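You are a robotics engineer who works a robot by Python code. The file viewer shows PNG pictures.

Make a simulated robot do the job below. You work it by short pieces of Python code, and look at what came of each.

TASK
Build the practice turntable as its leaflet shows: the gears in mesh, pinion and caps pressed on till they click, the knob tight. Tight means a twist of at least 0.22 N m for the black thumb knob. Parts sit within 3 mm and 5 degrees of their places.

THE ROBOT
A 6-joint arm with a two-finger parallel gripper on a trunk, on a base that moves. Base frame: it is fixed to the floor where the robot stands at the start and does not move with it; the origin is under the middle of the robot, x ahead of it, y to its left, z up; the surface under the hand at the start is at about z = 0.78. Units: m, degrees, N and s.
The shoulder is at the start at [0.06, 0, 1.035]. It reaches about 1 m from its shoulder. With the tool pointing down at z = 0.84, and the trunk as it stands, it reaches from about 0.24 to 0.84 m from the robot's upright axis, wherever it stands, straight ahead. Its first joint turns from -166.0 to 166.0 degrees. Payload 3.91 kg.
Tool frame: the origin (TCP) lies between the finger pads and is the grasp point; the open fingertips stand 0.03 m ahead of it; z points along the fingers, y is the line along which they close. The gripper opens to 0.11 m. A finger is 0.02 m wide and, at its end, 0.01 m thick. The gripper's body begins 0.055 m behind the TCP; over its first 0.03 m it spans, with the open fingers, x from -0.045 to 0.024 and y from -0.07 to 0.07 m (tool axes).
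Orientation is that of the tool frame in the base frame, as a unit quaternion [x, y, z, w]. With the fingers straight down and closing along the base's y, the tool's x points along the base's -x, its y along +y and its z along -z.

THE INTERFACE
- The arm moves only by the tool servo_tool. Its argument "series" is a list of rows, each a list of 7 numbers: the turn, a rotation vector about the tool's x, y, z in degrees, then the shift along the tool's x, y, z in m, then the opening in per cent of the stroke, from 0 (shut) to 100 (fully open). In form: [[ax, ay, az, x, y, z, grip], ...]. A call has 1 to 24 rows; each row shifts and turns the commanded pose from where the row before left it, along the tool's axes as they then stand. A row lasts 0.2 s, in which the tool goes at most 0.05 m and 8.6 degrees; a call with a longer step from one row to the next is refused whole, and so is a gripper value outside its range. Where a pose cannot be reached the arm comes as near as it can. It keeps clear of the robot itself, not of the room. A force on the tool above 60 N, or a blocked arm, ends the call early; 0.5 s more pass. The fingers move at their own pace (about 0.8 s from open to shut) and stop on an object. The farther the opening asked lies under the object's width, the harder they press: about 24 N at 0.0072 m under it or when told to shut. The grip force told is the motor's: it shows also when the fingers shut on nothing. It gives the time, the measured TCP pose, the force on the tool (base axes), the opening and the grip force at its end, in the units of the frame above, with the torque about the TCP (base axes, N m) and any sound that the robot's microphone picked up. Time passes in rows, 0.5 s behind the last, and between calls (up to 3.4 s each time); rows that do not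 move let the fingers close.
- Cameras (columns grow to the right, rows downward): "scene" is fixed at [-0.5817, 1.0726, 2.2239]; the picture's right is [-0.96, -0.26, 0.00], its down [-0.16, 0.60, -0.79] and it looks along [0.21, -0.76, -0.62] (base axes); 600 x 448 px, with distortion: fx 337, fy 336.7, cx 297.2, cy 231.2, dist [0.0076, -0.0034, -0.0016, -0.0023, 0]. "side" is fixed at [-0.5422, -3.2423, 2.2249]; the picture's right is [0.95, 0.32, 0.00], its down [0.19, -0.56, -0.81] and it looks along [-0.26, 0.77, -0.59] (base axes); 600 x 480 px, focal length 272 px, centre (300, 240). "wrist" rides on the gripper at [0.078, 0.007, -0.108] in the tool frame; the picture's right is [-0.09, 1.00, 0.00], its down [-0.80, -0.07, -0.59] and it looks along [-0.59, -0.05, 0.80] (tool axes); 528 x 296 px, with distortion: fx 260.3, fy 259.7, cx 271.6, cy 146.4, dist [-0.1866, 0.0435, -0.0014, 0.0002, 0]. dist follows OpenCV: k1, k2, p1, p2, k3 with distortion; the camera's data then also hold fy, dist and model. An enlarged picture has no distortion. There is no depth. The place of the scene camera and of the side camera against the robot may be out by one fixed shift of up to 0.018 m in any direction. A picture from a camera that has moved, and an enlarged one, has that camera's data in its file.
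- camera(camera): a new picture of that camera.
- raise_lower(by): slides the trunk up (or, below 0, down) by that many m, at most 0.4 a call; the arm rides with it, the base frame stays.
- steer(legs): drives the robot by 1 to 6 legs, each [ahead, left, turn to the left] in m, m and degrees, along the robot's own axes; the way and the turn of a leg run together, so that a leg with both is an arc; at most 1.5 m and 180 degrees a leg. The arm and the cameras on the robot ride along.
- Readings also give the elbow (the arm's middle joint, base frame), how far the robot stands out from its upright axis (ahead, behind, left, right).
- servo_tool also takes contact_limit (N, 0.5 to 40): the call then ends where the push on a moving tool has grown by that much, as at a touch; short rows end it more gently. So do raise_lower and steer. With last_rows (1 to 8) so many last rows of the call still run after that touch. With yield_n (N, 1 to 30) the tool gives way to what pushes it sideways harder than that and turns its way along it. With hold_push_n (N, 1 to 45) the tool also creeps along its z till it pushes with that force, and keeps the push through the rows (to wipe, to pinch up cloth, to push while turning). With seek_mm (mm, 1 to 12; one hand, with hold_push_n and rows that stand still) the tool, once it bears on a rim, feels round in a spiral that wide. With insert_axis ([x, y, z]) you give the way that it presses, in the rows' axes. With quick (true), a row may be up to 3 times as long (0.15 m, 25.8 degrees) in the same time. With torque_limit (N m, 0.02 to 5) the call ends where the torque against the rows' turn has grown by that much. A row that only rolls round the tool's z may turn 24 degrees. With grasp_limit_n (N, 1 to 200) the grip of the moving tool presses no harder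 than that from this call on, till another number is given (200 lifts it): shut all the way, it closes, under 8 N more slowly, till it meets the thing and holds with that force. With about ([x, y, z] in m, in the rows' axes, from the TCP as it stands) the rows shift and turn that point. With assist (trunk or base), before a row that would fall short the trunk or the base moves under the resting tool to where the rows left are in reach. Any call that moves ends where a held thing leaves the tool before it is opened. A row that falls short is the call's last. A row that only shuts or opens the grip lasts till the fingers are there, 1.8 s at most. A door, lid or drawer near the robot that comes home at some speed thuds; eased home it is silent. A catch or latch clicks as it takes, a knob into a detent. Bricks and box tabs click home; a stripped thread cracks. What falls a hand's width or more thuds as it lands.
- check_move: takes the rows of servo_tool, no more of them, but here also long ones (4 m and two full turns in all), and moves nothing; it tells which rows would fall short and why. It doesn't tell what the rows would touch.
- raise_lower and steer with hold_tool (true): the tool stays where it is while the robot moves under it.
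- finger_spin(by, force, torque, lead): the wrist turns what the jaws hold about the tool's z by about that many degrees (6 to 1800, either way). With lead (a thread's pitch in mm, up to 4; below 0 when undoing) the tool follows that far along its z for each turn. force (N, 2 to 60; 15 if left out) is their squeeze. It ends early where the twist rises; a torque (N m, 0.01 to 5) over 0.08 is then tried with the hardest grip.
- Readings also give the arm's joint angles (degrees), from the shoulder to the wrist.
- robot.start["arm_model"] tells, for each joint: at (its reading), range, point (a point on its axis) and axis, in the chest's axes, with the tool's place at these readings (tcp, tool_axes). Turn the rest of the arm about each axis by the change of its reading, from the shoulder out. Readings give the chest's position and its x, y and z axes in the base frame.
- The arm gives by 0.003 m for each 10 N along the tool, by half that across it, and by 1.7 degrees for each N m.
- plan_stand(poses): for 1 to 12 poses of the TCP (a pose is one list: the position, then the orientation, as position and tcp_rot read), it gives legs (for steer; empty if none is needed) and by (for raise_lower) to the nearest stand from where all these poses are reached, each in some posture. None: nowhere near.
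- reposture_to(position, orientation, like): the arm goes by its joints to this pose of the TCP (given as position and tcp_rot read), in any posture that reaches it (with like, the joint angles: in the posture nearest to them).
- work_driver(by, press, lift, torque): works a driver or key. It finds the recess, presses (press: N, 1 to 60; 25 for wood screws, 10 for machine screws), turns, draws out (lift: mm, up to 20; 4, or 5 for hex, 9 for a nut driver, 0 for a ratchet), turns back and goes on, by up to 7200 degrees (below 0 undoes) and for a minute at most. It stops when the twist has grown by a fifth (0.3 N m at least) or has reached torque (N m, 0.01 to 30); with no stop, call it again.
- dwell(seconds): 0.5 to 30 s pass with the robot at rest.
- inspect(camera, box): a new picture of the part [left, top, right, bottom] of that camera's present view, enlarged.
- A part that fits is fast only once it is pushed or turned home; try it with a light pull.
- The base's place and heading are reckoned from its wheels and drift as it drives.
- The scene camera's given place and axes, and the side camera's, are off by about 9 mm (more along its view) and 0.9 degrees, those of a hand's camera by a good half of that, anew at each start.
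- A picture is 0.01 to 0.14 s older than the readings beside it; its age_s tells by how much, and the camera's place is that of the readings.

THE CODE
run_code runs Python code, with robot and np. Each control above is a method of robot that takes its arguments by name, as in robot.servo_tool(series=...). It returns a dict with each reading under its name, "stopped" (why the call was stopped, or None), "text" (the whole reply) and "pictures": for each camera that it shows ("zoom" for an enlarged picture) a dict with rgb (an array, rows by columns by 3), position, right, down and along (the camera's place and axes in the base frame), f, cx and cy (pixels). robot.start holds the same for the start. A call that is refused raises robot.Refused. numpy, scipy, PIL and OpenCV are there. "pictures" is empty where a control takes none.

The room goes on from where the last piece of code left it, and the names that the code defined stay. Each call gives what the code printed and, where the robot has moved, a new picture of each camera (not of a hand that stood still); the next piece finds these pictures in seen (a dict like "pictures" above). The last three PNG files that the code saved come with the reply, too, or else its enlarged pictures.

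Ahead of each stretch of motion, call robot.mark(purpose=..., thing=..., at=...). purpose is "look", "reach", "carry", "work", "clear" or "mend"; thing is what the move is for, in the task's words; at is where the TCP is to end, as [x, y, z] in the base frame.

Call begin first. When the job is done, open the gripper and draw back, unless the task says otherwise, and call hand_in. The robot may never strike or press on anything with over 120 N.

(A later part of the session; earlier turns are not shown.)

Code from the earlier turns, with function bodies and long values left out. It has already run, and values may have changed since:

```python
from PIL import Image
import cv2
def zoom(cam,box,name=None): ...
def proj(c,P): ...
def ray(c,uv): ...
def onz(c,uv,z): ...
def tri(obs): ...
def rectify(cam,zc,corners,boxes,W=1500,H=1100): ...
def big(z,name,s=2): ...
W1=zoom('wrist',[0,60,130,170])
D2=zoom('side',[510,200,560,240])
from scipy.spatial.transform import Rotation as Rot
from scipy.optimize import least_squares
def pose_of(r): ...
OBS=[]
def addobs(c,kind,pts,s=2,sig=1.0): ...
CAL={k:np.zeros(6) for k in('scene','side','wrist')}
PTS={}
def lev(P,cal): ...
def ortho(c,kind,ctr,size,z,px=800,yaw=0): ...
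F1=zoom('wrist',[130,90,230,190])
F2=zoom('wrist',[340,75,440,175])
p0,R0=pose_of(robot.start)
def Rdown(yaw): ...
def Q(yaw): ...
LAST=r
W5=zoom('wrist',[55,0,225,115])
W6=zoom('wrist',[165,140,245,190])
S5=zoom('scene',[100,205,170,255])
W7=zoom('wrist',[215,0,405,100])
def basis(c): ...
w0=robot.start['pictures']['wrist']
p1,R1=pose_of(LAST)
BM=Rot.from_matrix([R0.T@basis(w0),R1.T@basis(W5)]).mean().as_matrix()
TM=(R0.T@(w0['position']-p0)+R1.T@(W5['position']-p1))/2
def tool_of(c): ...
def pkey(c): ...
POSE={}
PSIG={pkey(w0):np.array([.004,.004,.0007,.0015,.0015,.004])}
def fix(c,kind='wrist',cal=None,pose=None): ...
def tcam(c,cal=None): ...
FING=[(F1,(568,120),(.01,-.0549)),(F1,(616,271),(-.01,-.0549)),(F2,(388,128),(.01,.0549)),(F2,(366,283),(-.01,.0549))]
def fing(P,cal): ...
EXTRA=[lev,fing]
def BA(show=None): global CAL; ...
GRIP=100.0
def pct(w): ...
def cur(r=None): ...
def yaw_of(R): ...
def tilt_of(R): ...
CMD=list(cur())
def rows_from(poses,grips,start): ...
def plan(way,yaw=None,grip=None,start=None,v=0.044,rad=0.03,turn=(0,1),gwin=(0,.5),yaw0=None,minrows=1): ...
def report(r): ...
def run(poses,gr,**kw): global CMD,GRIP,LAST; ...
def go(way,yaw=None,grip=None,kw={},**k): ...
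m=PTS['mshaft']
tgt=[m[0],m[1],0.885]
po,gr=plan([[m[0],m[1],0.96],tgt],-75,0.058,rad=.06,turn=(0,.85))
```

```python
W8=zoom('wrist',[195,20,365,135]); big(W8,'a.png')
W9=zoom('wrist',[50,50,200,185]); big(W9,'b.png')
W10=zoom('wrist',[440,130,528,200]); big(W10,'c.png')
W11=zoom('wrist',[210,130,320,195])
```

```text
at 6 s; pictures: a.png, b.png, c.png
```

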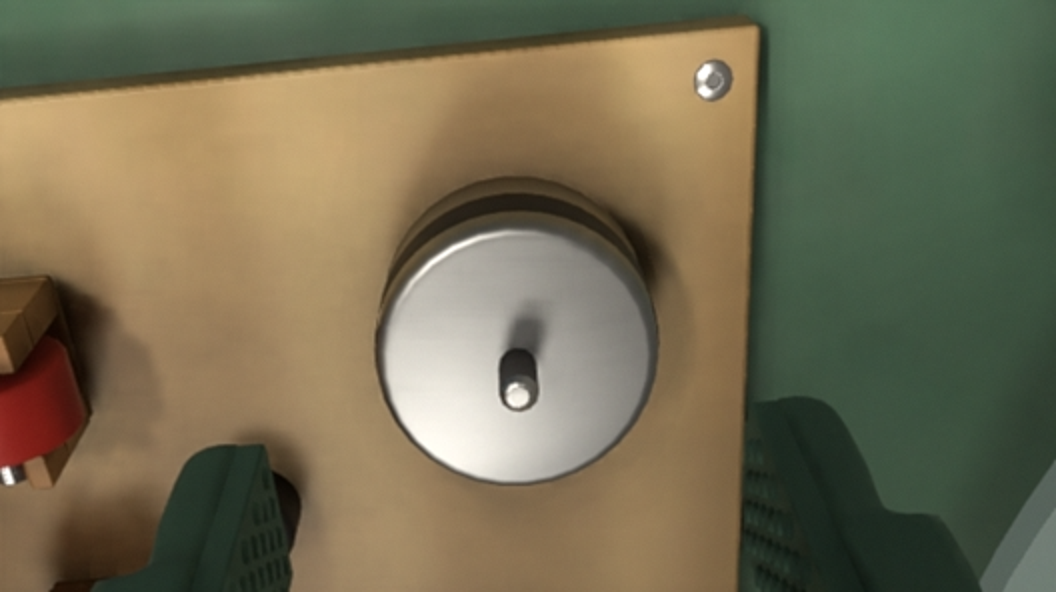

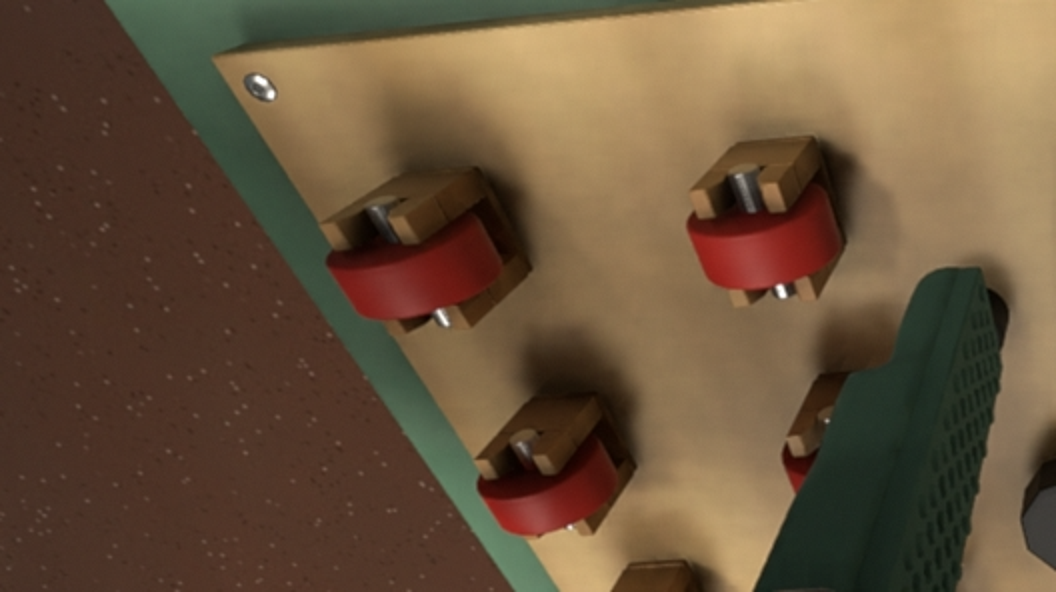

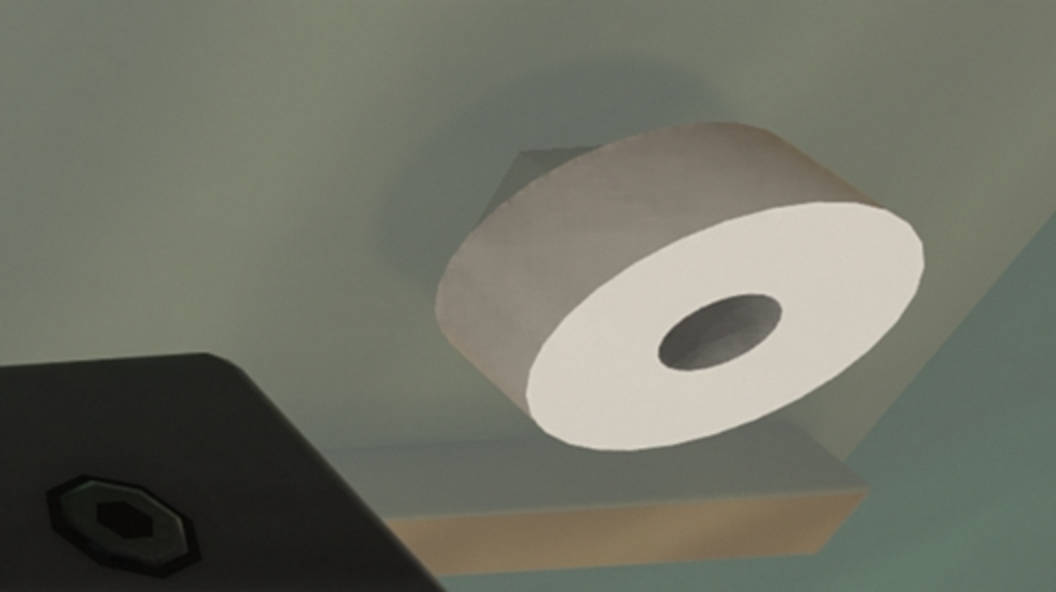

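```python
addobs(W8,'wrist',dict(A1=(713,80),mshaft=(517.5,396)),sig=.6)
addobs(W9,'wrist',dict(A2=(260,88)),sig=.6)
addobs(W10,'wrist',dict(hub=(720,332)),sig=1)
BA(show=['A1','A2','mshaft','hub','pinC','pinY','pinG'])
def circ(c,uvs,z,kind='wrist',s=2):
    P=onz(fix(c,kind),np.array(uvs,float)/s,z)[:,:2]
    A=np.c_[2*P,np.ones(len(P))]; x=np.linalg.lstsq(A,(P**2).sum(1),rcond=None)[0]
    rr=np.sqrt(x[2]+x[0]**2+x[1]**2)
    return x[:2],rr,np.round((np.linalg.norm(P-x[:2],axis=1)-rr)*1e3,2)
def overlay(c,circles=(),name='a.png',kind='wrist',pts=(),s=2,lines=(),gamma=1):
    cc=fix(c,kind); im=cv2.resize(c['rgb'],None,fx=s,fy=s,interpolation=cv2.INTER_CUBIC)
    if gamma!=1: im=(255*(im/255.)**gamma).astype(np.uint8)
    t=np.linspace(0,2*np.pi,48,endpoint=False)
    for (x,y,z,rr) in circles:
        for u in proj(cc,np.c_[x+rr*np.cos(t),y+rr*np.sin(t),np.full(48,z)]):
            cv2.circle(im,tuple(int(round((v*s-.5)*8)) for v in u),7,(0,255,255),-1,cv2.LINE_AA,3)
    for P in pts:
        u=proj(cc,P)[0]*s; cv2.drawMarker(im,(int(u[0]),int(u[1])),(255,0,255),cv2.MARKER_CROSS,9,1)
    for L in lines:
        cv2.polylines(im,[np.int32((proj(cc,L)*s-.5)*8)],False,(0,255,255),1,cv2.LINE_AA,3)
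    if name: Image.fromarray(im).save(name)
    return im
def zaxis(c,uv,xy,kind='wrist',s=2):
    cc=fix(c,kind); d=ray(cc,np.array(uv,float)/s)[0]; t=((np.array(xy[:2])-cc['position'][:2])@d[:2])/(d[:2]@d[:2]); P=cc['position']+d*t
    return P[2],np.linalg.norm(P[:2]-xy[:2])
for z in (.808,.81,.812): print(z,circ(W8,[(375,350),(658,345),(517,486),(420,446),(615,448)],z))
m=PTS['mshaft']
overlay(W8,[(m[0],m[1],.810,.02),(m[0],m[1],PTS['A1'][2]-.001,.02)],'a.png',pts=[m]); big(W11,'b.png')
```

```text
wrist mount (tool mm) [ 0.1864 -4.6391  1.3599] [0.0399 0.2387 0.3712] sd [0.3854 0.5727 1.1141] [0.1207 0.114  0.1462] cost 18.1
 pose (np.float64(0.3853), np.float64(0.1884), np.float64(1.3013)) [-0.79  5.16  0.01] [0.03 0.02 0.06]
 pose (np.float64(0.5189), np.float64(-0.1506), np.float64(1.3015)) [ 0.01 -0.13  0.03] [-0.02 -0.   -0.01]
 pose (np.float64(0.658), np.float64(-0.2546), np.float64(0.993)) [ 0.    0.1  -0.03] [ 0.   -0.02  0.  ]
A1 [ 0.6958 -0.292   0.7899] sd [0.5 0.7 1.3] sc0.4 sc0.4 wr0.4 wr0.2 sc0.7 wr0.1
A2 [ 0.4831 -0.3489  0.79  ] sd [0.6 0.8 1.2] sc0.4 sc0.6 si0.7 wr0.4 wr0.1
hub [ 0.9155 -0.3666  0.827 ] sd [1.1 1.2 1.5] wr0.6 sc0.7 si0.2 wr0.3
mshaft [ 0.6725 -0.3331  0.8223] sd [0.4 0.8 1.4] sc0.2 si0.8 wr0.1 wr0.4 sc0.6 wr0.2
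pinC [ 0.5806 -0.1111  0.907 ] sd [0.7 0.5 1.3] sc0.3 sc0.3 si0.9 wr0.6 wr0.4
pinG [ 0.5263 -0.0917  0.8593] sd [1.  1.  1.6] sc0.4 sc0.2 si0.6 wr0.3
pinY [ 0.5221 -0.1391  0.8486] sd [0.9 1.  1.5] sc0.2 sc0.2 si0.3 wr0.1
0.808 (array([ 0.6731, -0.3338]), np.float64(0.022245506579675955), array([ 0.27, -0.17,  0.2 , -0.46,  0.15]))
0.81 (array([ 0.6729, -0.333 ]), np.float64(0.022003219379399395), array([ 0.26, -0.17,  0.2 , -0.45,  0.15]))
0.812 (array([ 0.6727, -0.3321]), np.float64(0.02176093217909928), array([ 0.26, -0.16,  0.19, -0.45,  0.15]))
at 6 s; pictures: a.png, b.png
```

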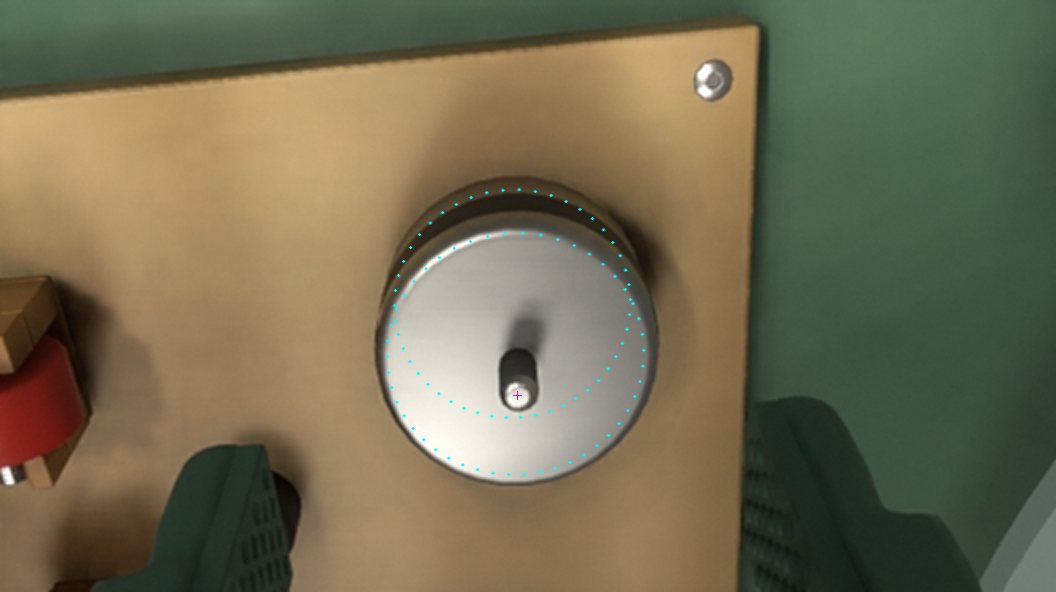

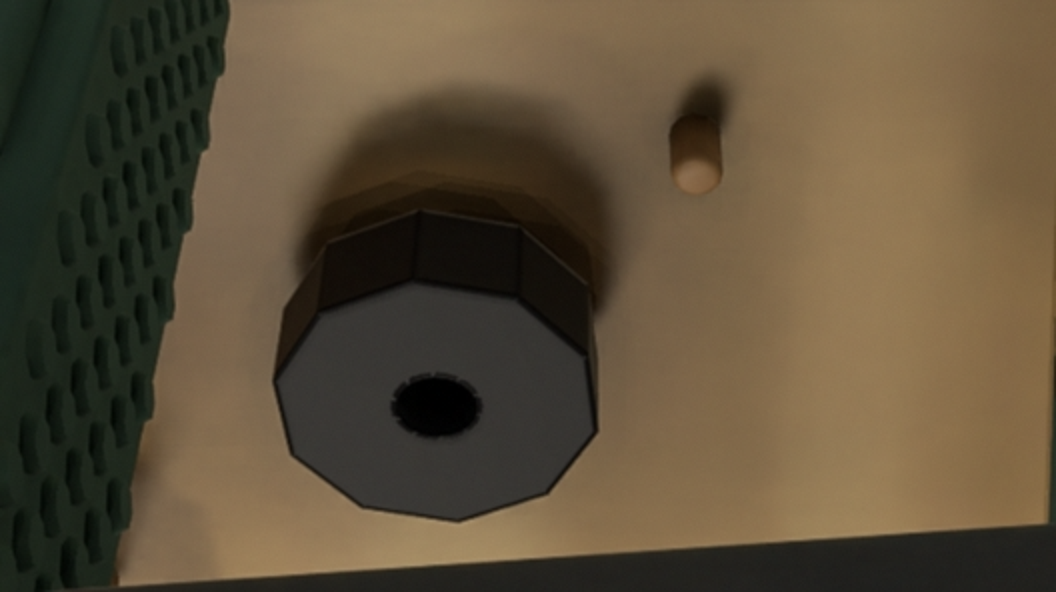

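```python
def sync():
    global CMD
    CMD=list(cur())
def fl(v): return [float(x) for x in v]
def grip(w,n=1,**kw):
    return run([(CMD[0],CMD[1])]*n,[pct(w)]*n,**kw)
for c,uv,k in((W1,[(690,167),(820,205),(728,127),(783,240),(721,220),(790,150)],'wrist'),(W7,[(201,30),(359,30),(281,128),(222,95),(340,95)],'wrist')):
    print(circ(c,uv,0.801,k))
sync()
g=[0.6727,-0.333,0.831]
robot.mark(purpose='reach',thing='motor',at=g)
r=go([g],-75,v=.025)
r=grip(0.035)
```

```text
(array([ 0.5612, -0.1626]), np.float64(0.027966901342157745), array([-0.04,  0.28, -0.17, -0.49,  0.37,  0.04]))
(array([ 0.564 , -0.1649]), np.float64(0.02595010409080423), array([ 0.13,  0.03,  0.29, -0.29, -0.16]))
t=6.8 pos=[ 0.6718 -0.3349  0.8327] yaw=-75.05 tilt=[0.19 0.43] meas-cmd=[-0.9 -1.9  1.7] F=[-0.2, 0.4, 1.3] T=[-0.04, 0.0, -0.03] open=0.0578 gf=0.0 stopped=None
    joint angles: [-8.4, 49.0, 0.0, 93.4, 0.7, 37.3, 82.9]
    joints allow a turn about the tool's z of: [90.0, -250.0]
t=7.9 pos=[ 0.6718 -0.3351  0.8332] yaw=-75.30 tilt=[-0.06  0.48] meas-cmd=[-0.9 -2.1  2.2] F=[-1.3, 0.3, 1.7] T=[0.02, 0.0, 0.02] open=0.0426 gf=24.1 stopped=None
    mean force: [-0.22, -0.24, -0.01]
    joint angles: [-8.4, 49.0, 0.0, 93.3, 0.6, 37.6, 83.3]
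    joints allow a turn about the tool's z of: [90.0, -250.0]
at 8 s; pictures: scene, wrist, side
```

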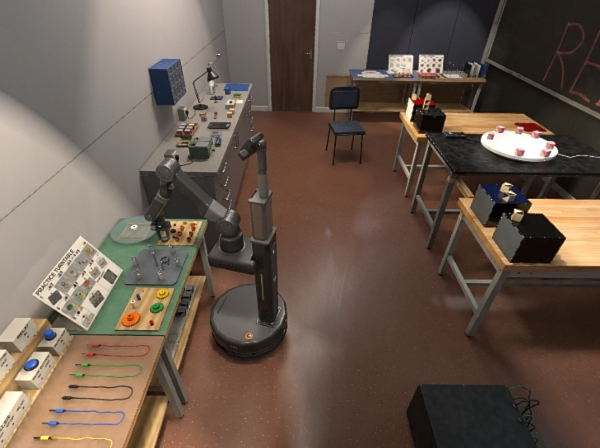

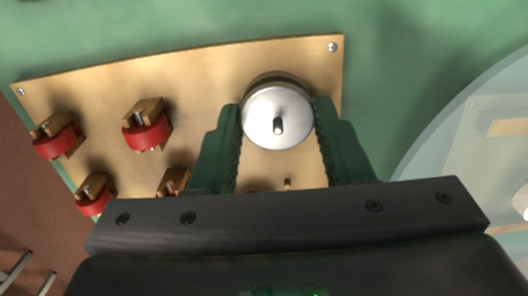

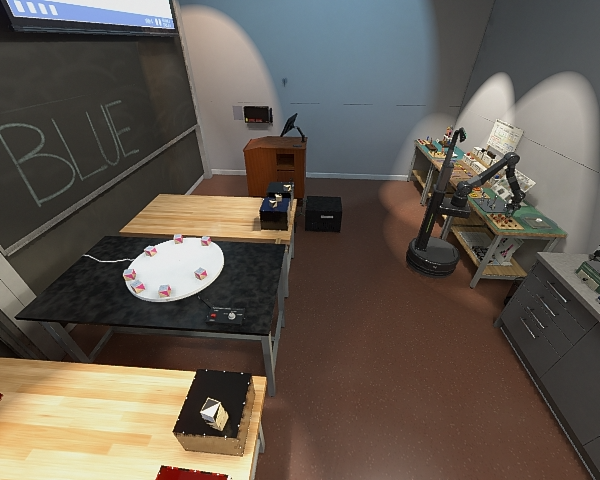

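```python
W12=zoom('wrist',[205,30,375,160]); W13=zoom('wrist',[0,70,100,130]); 
overlay(W12,[],'a.png',pts=[PTS['A1'],PTS['mshaft']]); overlay(W13,[],'b.png',pts=[PTS['A2']])
big(zoom('scene',[140,205,190,250]),'c.png')
```

```text
at 8 s; pictures: a.png, b.png, c.png
```

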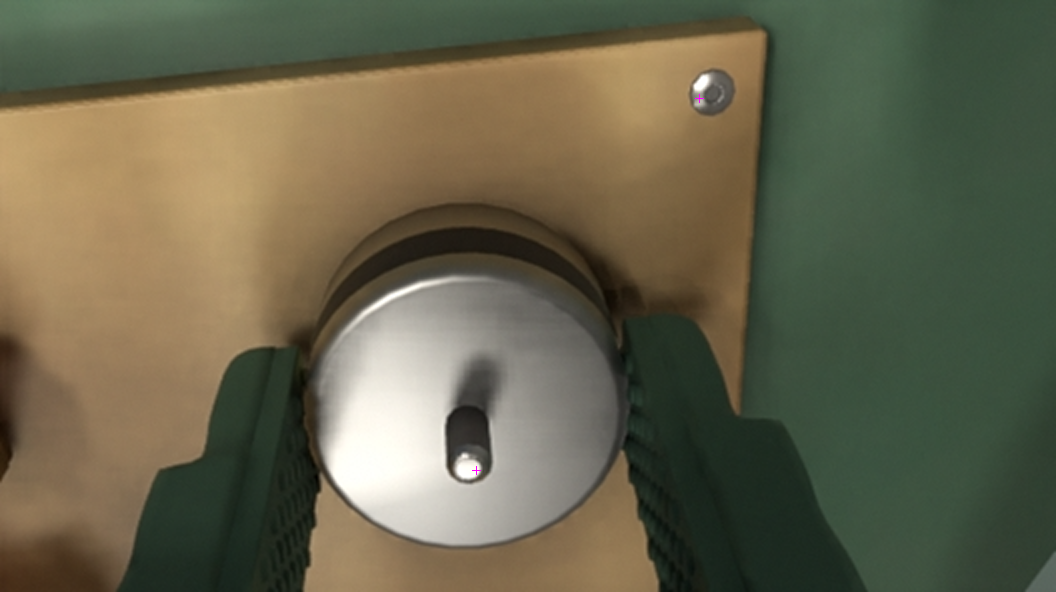

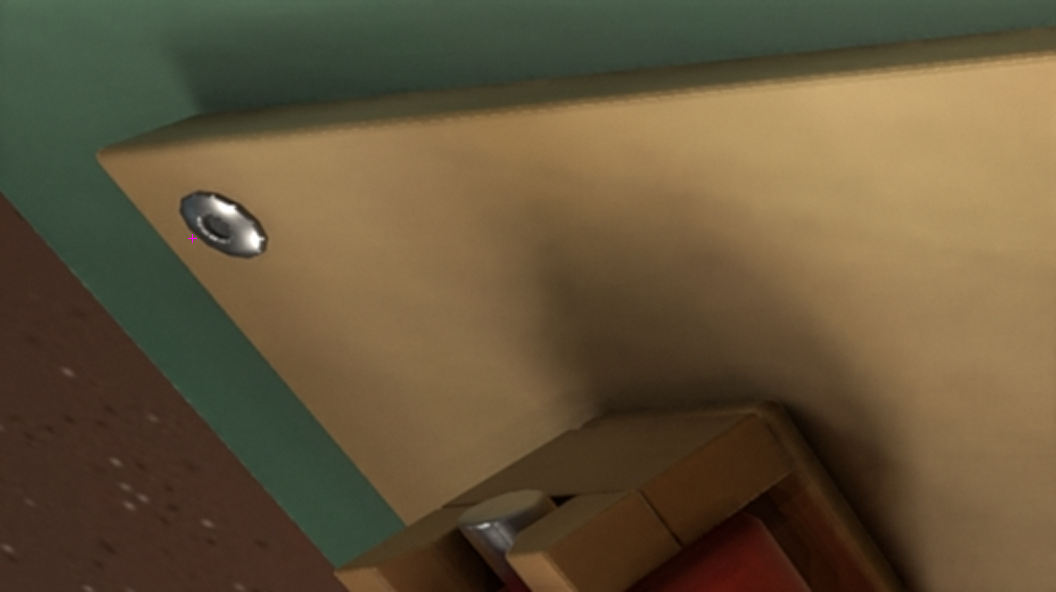

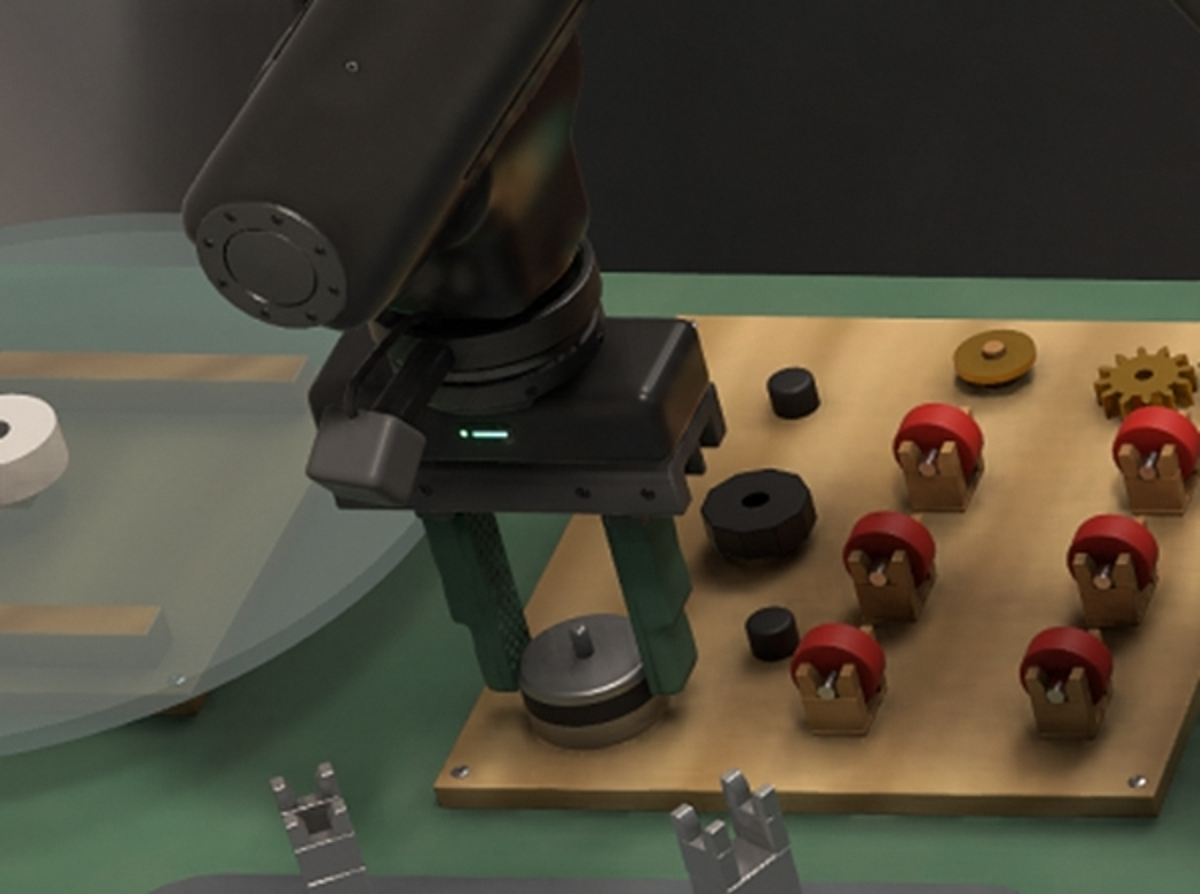

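```python
addobs(W12,'wrist',dict(A1=(712,92)),sig=.6); addobs(W13,'wrist',dict(A2=(220,226)),sig=1)
for c in (W5,W8,W12): PSIG[pkey(c)]=np.array([.0008,.0008,.0008,.002,.002,.002])
BA(show=['A1','A2','mshaft','pinC','pinY','pinG'])
def tpose(c):
    t,R=tool_of(c); e=POSE.get(pkey(c),np.zeros(6)); return t+e[:3],Rot.from_rotvec(e[3:]).as_matrix()@R
def intool(c,uv,zt,s=2):
    return onz(tcam(c),np.array(uv,float)/s,zt)
t,R=tpose(W12); print(t,tilt_of(R),yaw_of(R))
print('shaft in tool',intool(W12,[(468.5,467.5)],t[2]-PTS['mshaft'][2]))
```

```text
wrist mount (tool mm) [-0.0219 -4.7369  1.3561] [0.0363 0.2695 0.3628] sd [0.4059 0.5942 1.2085] [0.1443 0.1243 0.1545] cost 19.2
 pose (np.float64(0.3853), np.float64(0.1884), np.float64(1.3013)) [-0.82  5.21 -0.03] [0.02 0.01 0.05]
 pose (np.float64(0.5189), np.float64(-0.1506), np.float64(1.3015)) [ 0.07 -0.34 -0.  ] [-0.   -0.02 -0.01]
 pose (np.float64(0.658), np.float64(-0.2546), np.float64(0.993)) [ 0.32  0.43 -0.23] [ 0.01 -0.06 -0.01]
 pose (np.float64(0.6587), np.float64(-0.2576), np.float64(0.9415)) [-1.1  -0.52  0.67] [-0.01  0.05  0.01]
A1 [ 0.6962 -0.2919  0.7897] sd [0.7 0.8 1.4] sc0.4 sc0.4 wr0.4 wr0.2 sc0.7 wr0.1 wr0.1
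A2 [ 0.4837 -0.3488  0.7897] sd [0.8 0.9 1.4] sc0.3 sc0.7 si0.7 wr0.4 wr0.1 wr0.2
mshaft [ 0.6729 -0.333   0.8222] sd [0.7 0.9 1.6] sc0.2 si0.8 wr0.1 wr0.3 sc0.7 wr0.2
pinC [ 0.581  -0.111   0.9068] sd [0.9 0.8 1.4] sc0.3 sc0.3 si0.8 wr0.6 wr0.4
pinG [ 0.5267 -0.0916  0.8592] sd [1.1 1.2 1.7] sc0.4 sc0.2 si0.6 wr0.3
pinY [ 0.5224 -0.139   0.8485] sd [1.  1.2 1.6] sc0.2 sc0.2 si0.3 wr0.1
[ 0.6705 -0.3341  0.8336] [0.1431 0.2996] -75.18101385971461
shaft in tool [[ 0.     -0.0001  0.0114]]
at 8 s; pictures: none, as the robot has not moved
```

```python
Rs=tool_of(W8)[1]; ps=np.array([0.6726,-0.3324,0.8843]); c1=np.array([0.6726,-0.3328,0.885]); Rd=Rdown(-75)
CMD=[c1+Rd@Rs.T@(np.array(g)-ps), Rd@Rs.T@Rd]; print(CMD[0],tilt_of(CMD[1]))
HIST=[]
ring=np.array([0.5632,-0.1642])
tgt=[ring[0],ring[1],0.895]
robot.mark(purpose='carry',thing='motor',at=fl(tgt))
r=go([[*CMD[0][:2],0.95],[*ring,0.95],tgt],-75,rad=.04)
W14=zoom('wrist',[195,20,365,135]); big(W14,'a.png')
```

```text
[ 0.6729 -0.3332  0.8317] [0.181 0.236]
t=10.4 pos=[ 0.563  -0.1656  0.896 ] yaw=-75.05 tilt=[-0.02  0.16] meas-cmd=[-0.2 -1.4  1. ] F=[0.0, 0.1, -0.7] T=[-0.01, 0.05, -0.01] open=0.0426 gf=23.9 stopped=None
    joint angles: [-34.4, 36.3, 0.0, 104.5, 0.1, 39.2, 109.7]
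    joints allow a turn about the tool's z of: [60.0, -280.0]
at 10 s; pictures: scene, wrist, side, a.png
```

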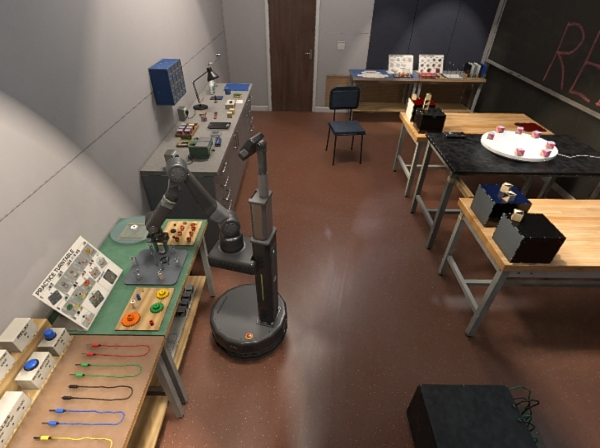

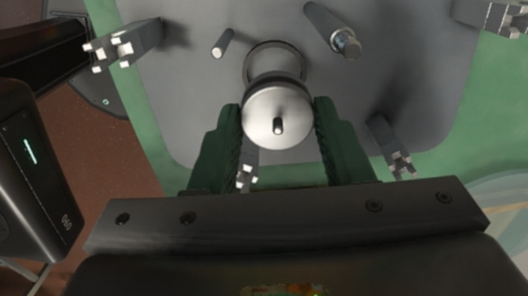

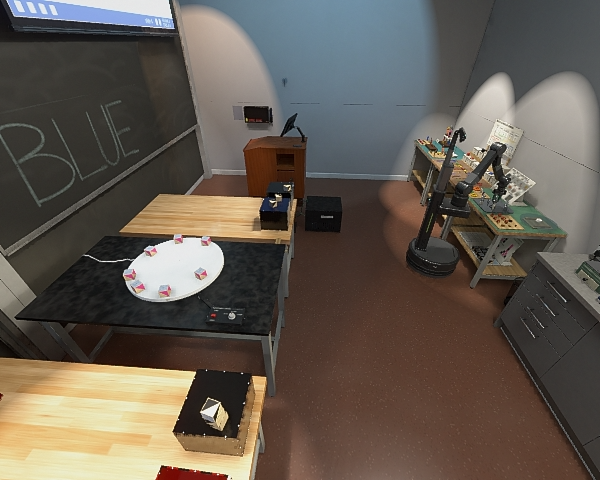

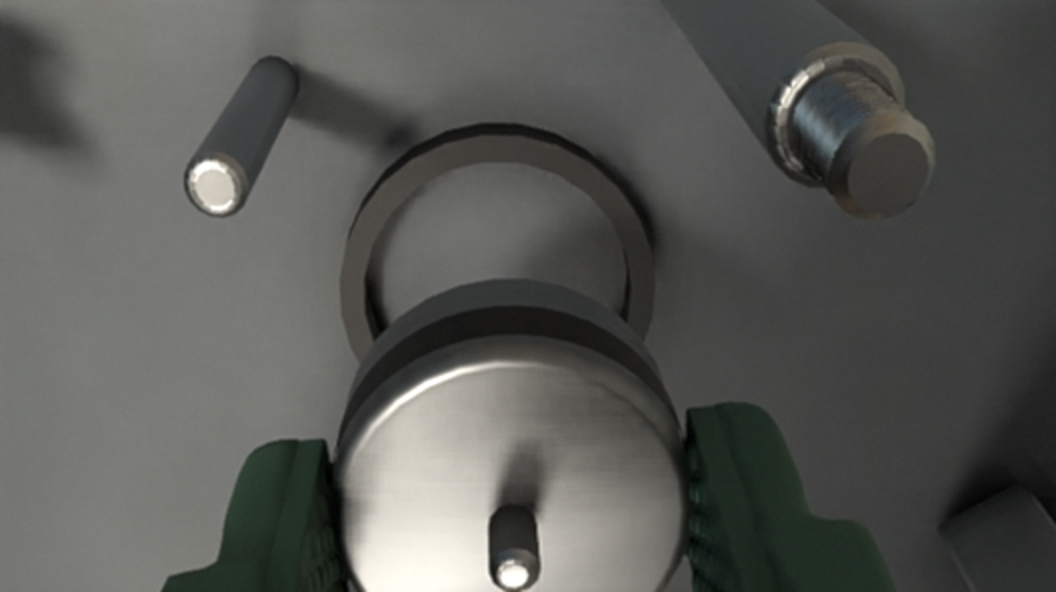

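```python
DS=np.array([.0008,.0008,.0008,.002,.002,.002])
def addw(c,pts,sig=.6):
    PSIG.setdefault(pkey(c),DS); addobs(c,'wrist',pts,sig=sig)
addw(W14,dict(pinY=(214,187),pinC=(888,174)))
W15=zoom('wrist',[70,0,200,85]); W16=zoom('wrist',[355,105,455,190]); W17=zoom('wrist',[430,0,528,60]); W18=zoom('wrist',[215,140,285,195])
BA(show=['pinC','pinY','pinG'])
t,R=tpose(W14); print('tool',t,tilt_of(R))
for z in (.799,.801,.803):
    print(z,circ(W14,[(365,280),(380,232),(415,189),(465,166),(515,163),(560,177),(598,206),(622,248),(629,285)],z),circ(W14,[(340,290),(353,232),(500,135),(654,280),(648,330),(355,355)],z)[:2])
print('plate z',zaxis(W14,(275,80),PTS['pinY']))
Image.fromarray(np.concatenate([np.concatenate([W15['rgb'],W16['rgb']],1),np.concatenate([W17['rgb'],W18['rgb']],1)],0)).save('b.png')
overlay(W14,[(*ring,.801,.0225),(*ring,.801,.027)],'a.png')
```

```text
wrist mount (tool mm) [-0.1685 -4.7631  1.8539] [0.0151 0.2929 0.351 ] sd [0.3956 0.573  1.1376] [0.1342 0.121  0.1462] cost 18.9
 pose (np.float64(0.3853), np.float64(0.1884), np.float64(1.3013)) [-1.22  5.59 -0.03] [0.02 0.01 0.05]
 pose (np.float64(0.5189), np.float64(-0.1506), np.float64(1.3015)) [-0.03 -0.42  0.02] [-0.   -0.02 -0.01]
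 pose (np.float64(0.5503), np.float64(-0.0886), np.float64(1.0032)) [ 0.26 -0.04  0.15] [-0.01  0.    0.  ]
 pose (np.float64(0.658), np.float64(-0.2546), np.float64(0.993)) [ 0.62  0.6  -0.45] [ 0.01 -0.07 -0.01]
 pose (np.float64(0.6587), np.float64(-0.2576), np.float64(0.9415)) [-0.77 -0.37  0.37] [-0.01  0.04  0.01]
pinC [ 0.5813 -0.111   0.9057] sd [0.7 0.7 1.3] sc0.3 sc0.2 si0.7 wr0.5 wr0.5 wr0.0
pinG [ 0.5269 -0.0915  0.8581] sd [0.9 1.1 1.6] sc0.4 sc0.2 si0.6 wr0.3
pinY [ 0.5226 -0.1388  0.8476] sd [0.7 0.8 1.4] sc0.1 sc0.3 si0.5 wr0.1 wr0.0
tool [ 0.5633 -0.165   0.8951] [0.0691 0.095 ]
0.799 (array([ 0.5628, -0.1648]), np.float64(0.022233012149751107), array([ 0.01, -0.07,  0.12, -0.04, -0.04, -0.03,  0.06, -0.01, -0.  ])) (array([ 0.5629, -0.165 ]), np.float64(0.02638374281637348))
0.801 (array([ 0.5626, -0.164 ]), np.float64(0.022013408534939907), array([ 0.01, -0.07,  0.12, -0.04, -0.04, -0.03,  0.06, -0.01, -0.  ])) (array([ 0.5627, -0.1642]), np.float64(0.02612314091251309))
0.803 (array([ 0.5624, -0.1633]), np.float64(0.021793804920134927), array([ 0.01, -0.07,  0.12, -0.04, -0.04, -0.03,  0.06, -0.01, -0.  ])) (array([ 0.5626, -0.1635]), np.float64(0.025862539008650834))
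plate z (np.float64(0.7897248644044607), np.float64(6.358907238085026e-05))
at 10 s; pictures: b.png, a.png
```

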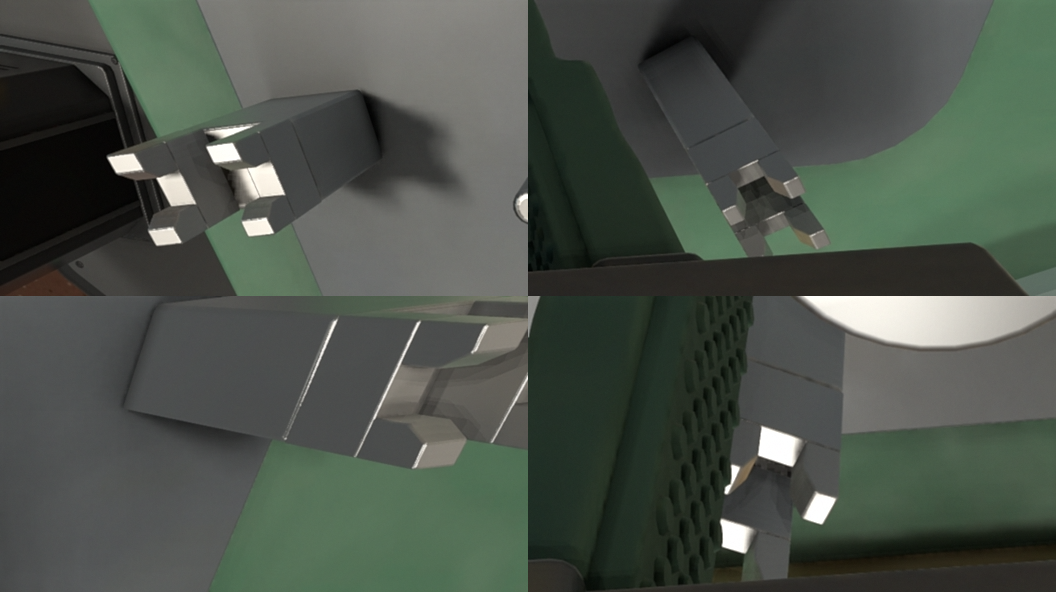

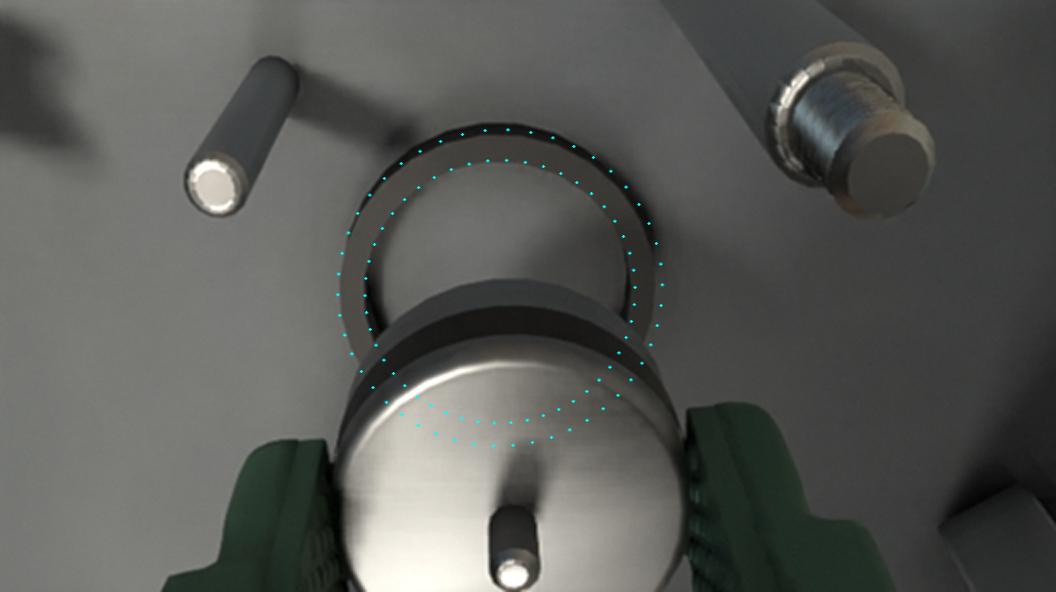

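```python
def moveby(d,yaw=None,**k):
    return go([CMD[0]+np.array(d,float)],yaw,**k)
robot.mark(purpose='carry',thing='motor',at=[0.5629,-0.165,0.837])
r=moveby(np.array([0.5629,-0.165,0.847])-t,v=.02)
W19=zoom('wrist',[195,45,365,160]); W20=zoom('wrist',[150,0,400,140]); big(W19,'a.png'); big(zoom('scene',[135,235,185,280]),'b.png')
```

```text
t=11.6 pos=[ 0.5646 -0.1647  0.8464] yaw=-75.05 tilt=[-0.09  0.07] meas-cmd=[ 1.8 -0.5 -0.5] F=[-0.1, -0.3, -1.4] T=[-0.01, 0.01, -0.02] open=0.0426 gf=23.8 stopped=None
    joint angles: [-34.5, 42.7, 0.0, 105.2, 0.2, 32.0, 109.7]
    joints allow a turn about the tool's z of: [60.0, -280.0]
at 12 s; pictures: scene, wrist, side, a.png, b.png
```

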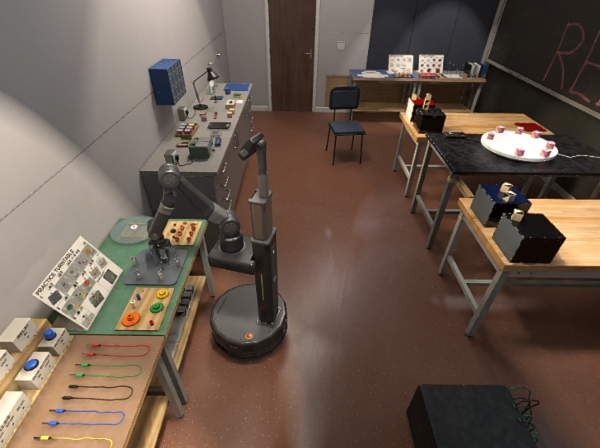

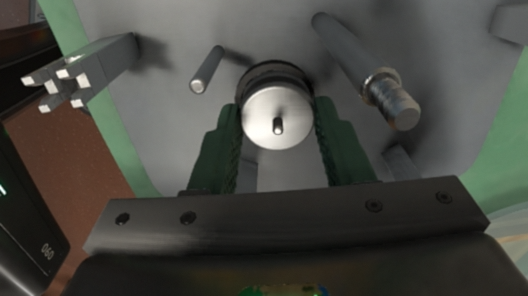

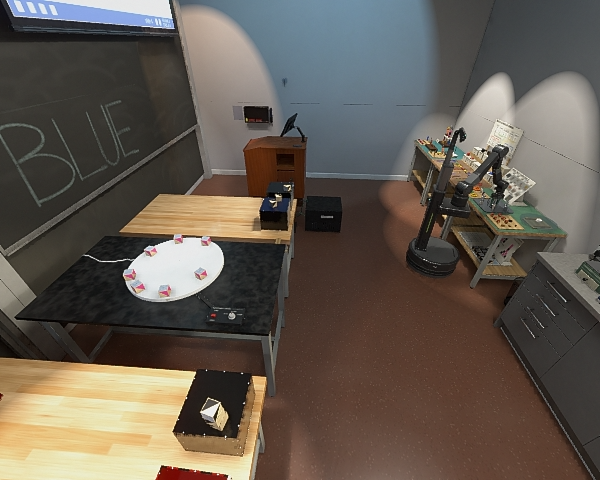

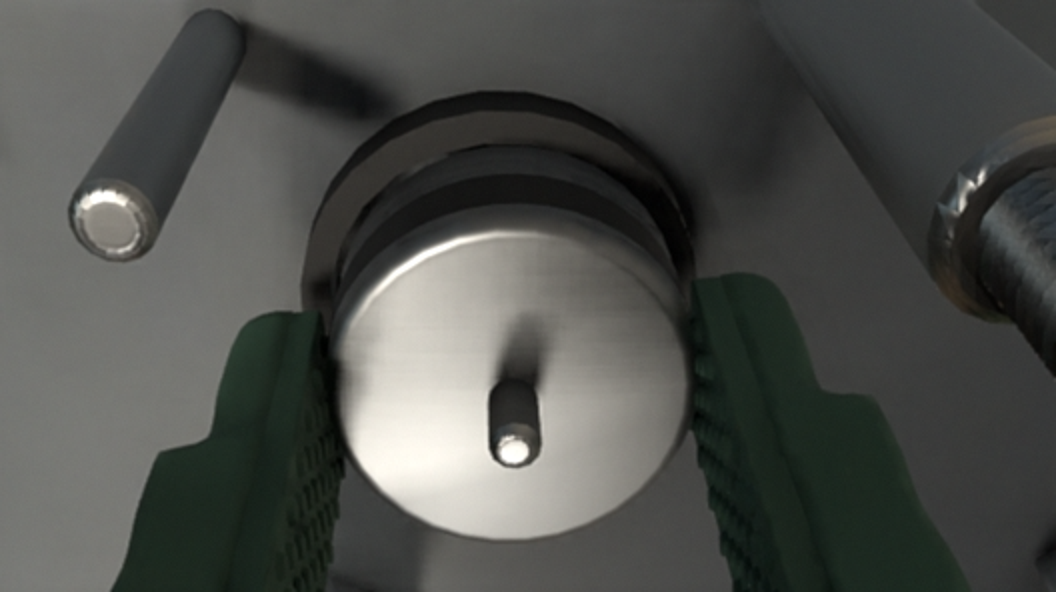

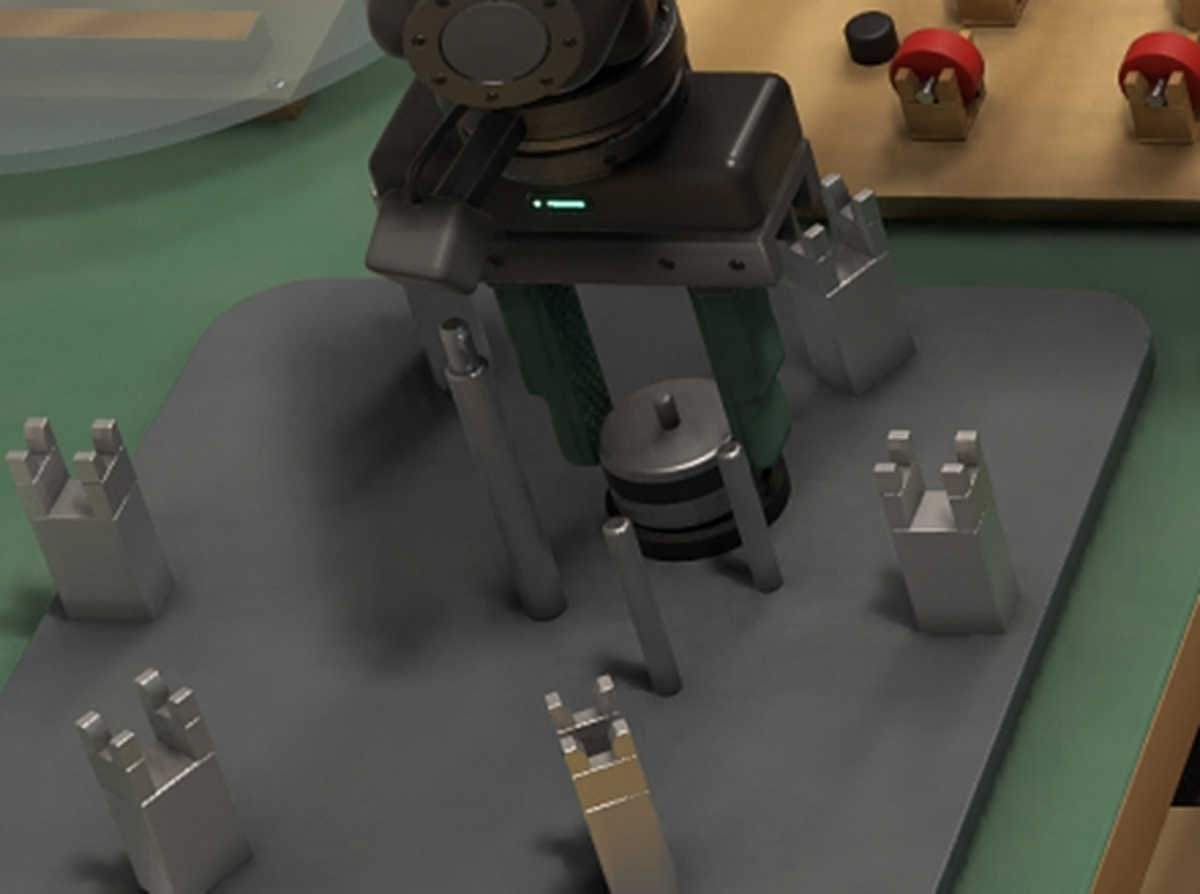

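```python
addw(W19,dict(pinY=(109,221)))
W21=zoom('wrist',[350,60,450,140]); W22=zoom('wrist',[10,25,150,120])
def tcirc(c,uvs,zt,s=2):
    P=intool(c,uvs,zt,s)[:,:2]
    A=np.c_[2*P,np.ones(len(P))]; x=np.linalg.lstsq(A,(P**2).sum(1),rcond=None)[0]
    rr=np.sqrt(x[2]+x[0]**2+x[1]**2)
    return np.round(x[:2]*1e3,2),round(rr*1e3,2),np.round((np.linalg.norm(P-x[:2],axis=1)-rr)*1e3,2)
for zt in(.046,.048,.05): print(zt,tcirc(W19,[(301,290),(316,212),(372,146),(480,110),(560,116),(635,162),(694,262)],zt))
print(intool(W19,[(514,451)],0.0114))
overlay(W21,[],'a.png',pts=[PTS['pinC']]); overlay(W19,[(.5629,-.165,.799,.0264)],'b.png',pts=[PTS['pinY']],gamma=.6); big(W22,'c.png')
```

```text
0.046 (array([ 0.64, -1.44]), np.float64(25.97), array([-0.29,  0.21,  0.28, -0.19,  0.08, -0.34,  0.25]))
0.048 (array([-0.36, -1.5 ]), np.float64(26.31), array([-0.29,  0.21,  0.28, -0.2 ,  0.08, -0.34,  0.25]))
0.05 (array([-1.37, -1.55]), np.float64(26.65), array([-0.29,  0.21,  0.28, -0.2 ,  0.08, -0.35,  0.25]))
[[-0.     -0.0001  0.0114]]
at 12 s; pictures: a.png, b.png, c.png
```

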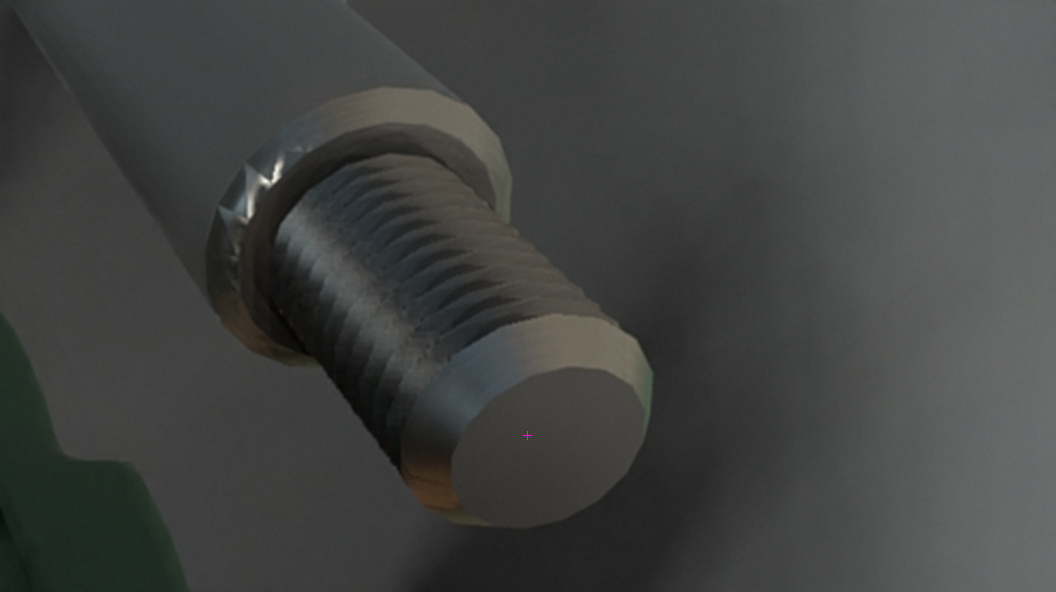

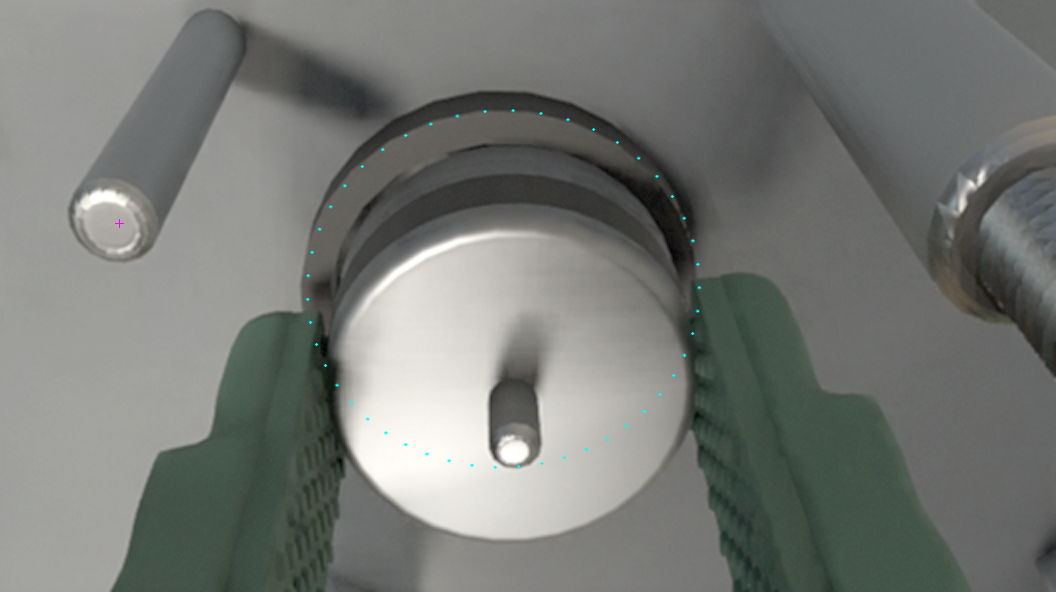

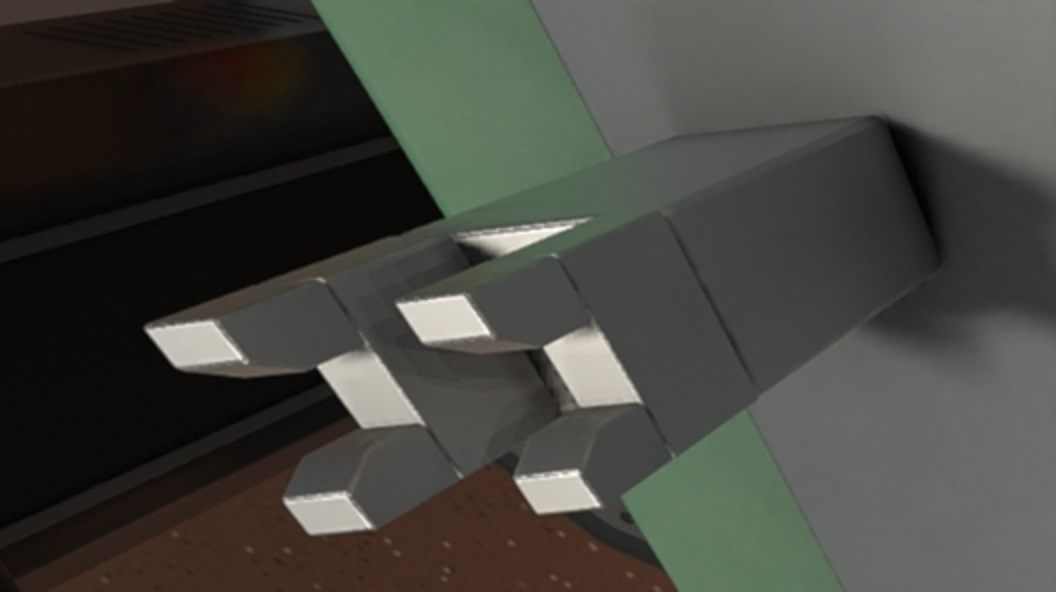

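```python
addw(W21,dict(pinC=(549,447)),sig=1)
addw(W22,dict(P195a=(196,345),P195b=(444,320),P195c=(328,514),P195d=(557,493)),sig=1)
addw(W15,{k:(2*u,2*v) for k,(u,v) in dict(P195a=(125,163),P195b=(224,153),P195c=(164,236),P195d=(258,228)).items()},sig=1)
def tmove(dt,**k):
    "shift given in the tool's axes"
    return CMD[1]@np.array(dt,float)
def lower(dxy,dz1,dz2,lim=6,step=.003,**kw):
    p=CMD[0]+np.array([dxy[0],dxy[1],-dz1]); n=int(np.ceil(dz2/step))
    poses=[(p,CMD[1])]+[(p-[0,0,dz2*(i+1)/n],CMD[1]) for i in range(n)]
    return run(poses,[GRIP]*len(poses),contact_limit=lim,**kw)
d=tmove([-0.0001,-0.0014,0])
r=lower(d[:2],0.001,0.013)
W23=zoom('wrist',[195,45,365,160]); big(W23,'a.png'); big(zoom('scene',[135,235,185,280]),'b.png')
```

```text
t=12.9 pos=[ 0.56   -0.1664  0.8449] yaw=-75.05 tilt=[-0.09  0.07] meas-cmd=[-1.4 -1.7 12. ] F=[0.6, -0.3, -1.0] T=[0.01, 0.01, 0.0] open=0.0426 gf=23.6 stopped=stopped in row 4: the force on the tool changed by as much as was asked; the commanded pose now lies on the row's line, as far along as the tool got
    joint angles: [-34.7, 42.9, 0.0, 105.7, 0.2, 31.4, 109.9]
    joints allow a turn about the tool's z of: [60.0, -280.0]
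    stopped in row 4: the force on the tool changed by as much as was asked; the commanded pose now lies on the row's line, as far along as the tool got
at 13 s; pictures: scene, wrist, side, a.png, b.png
```

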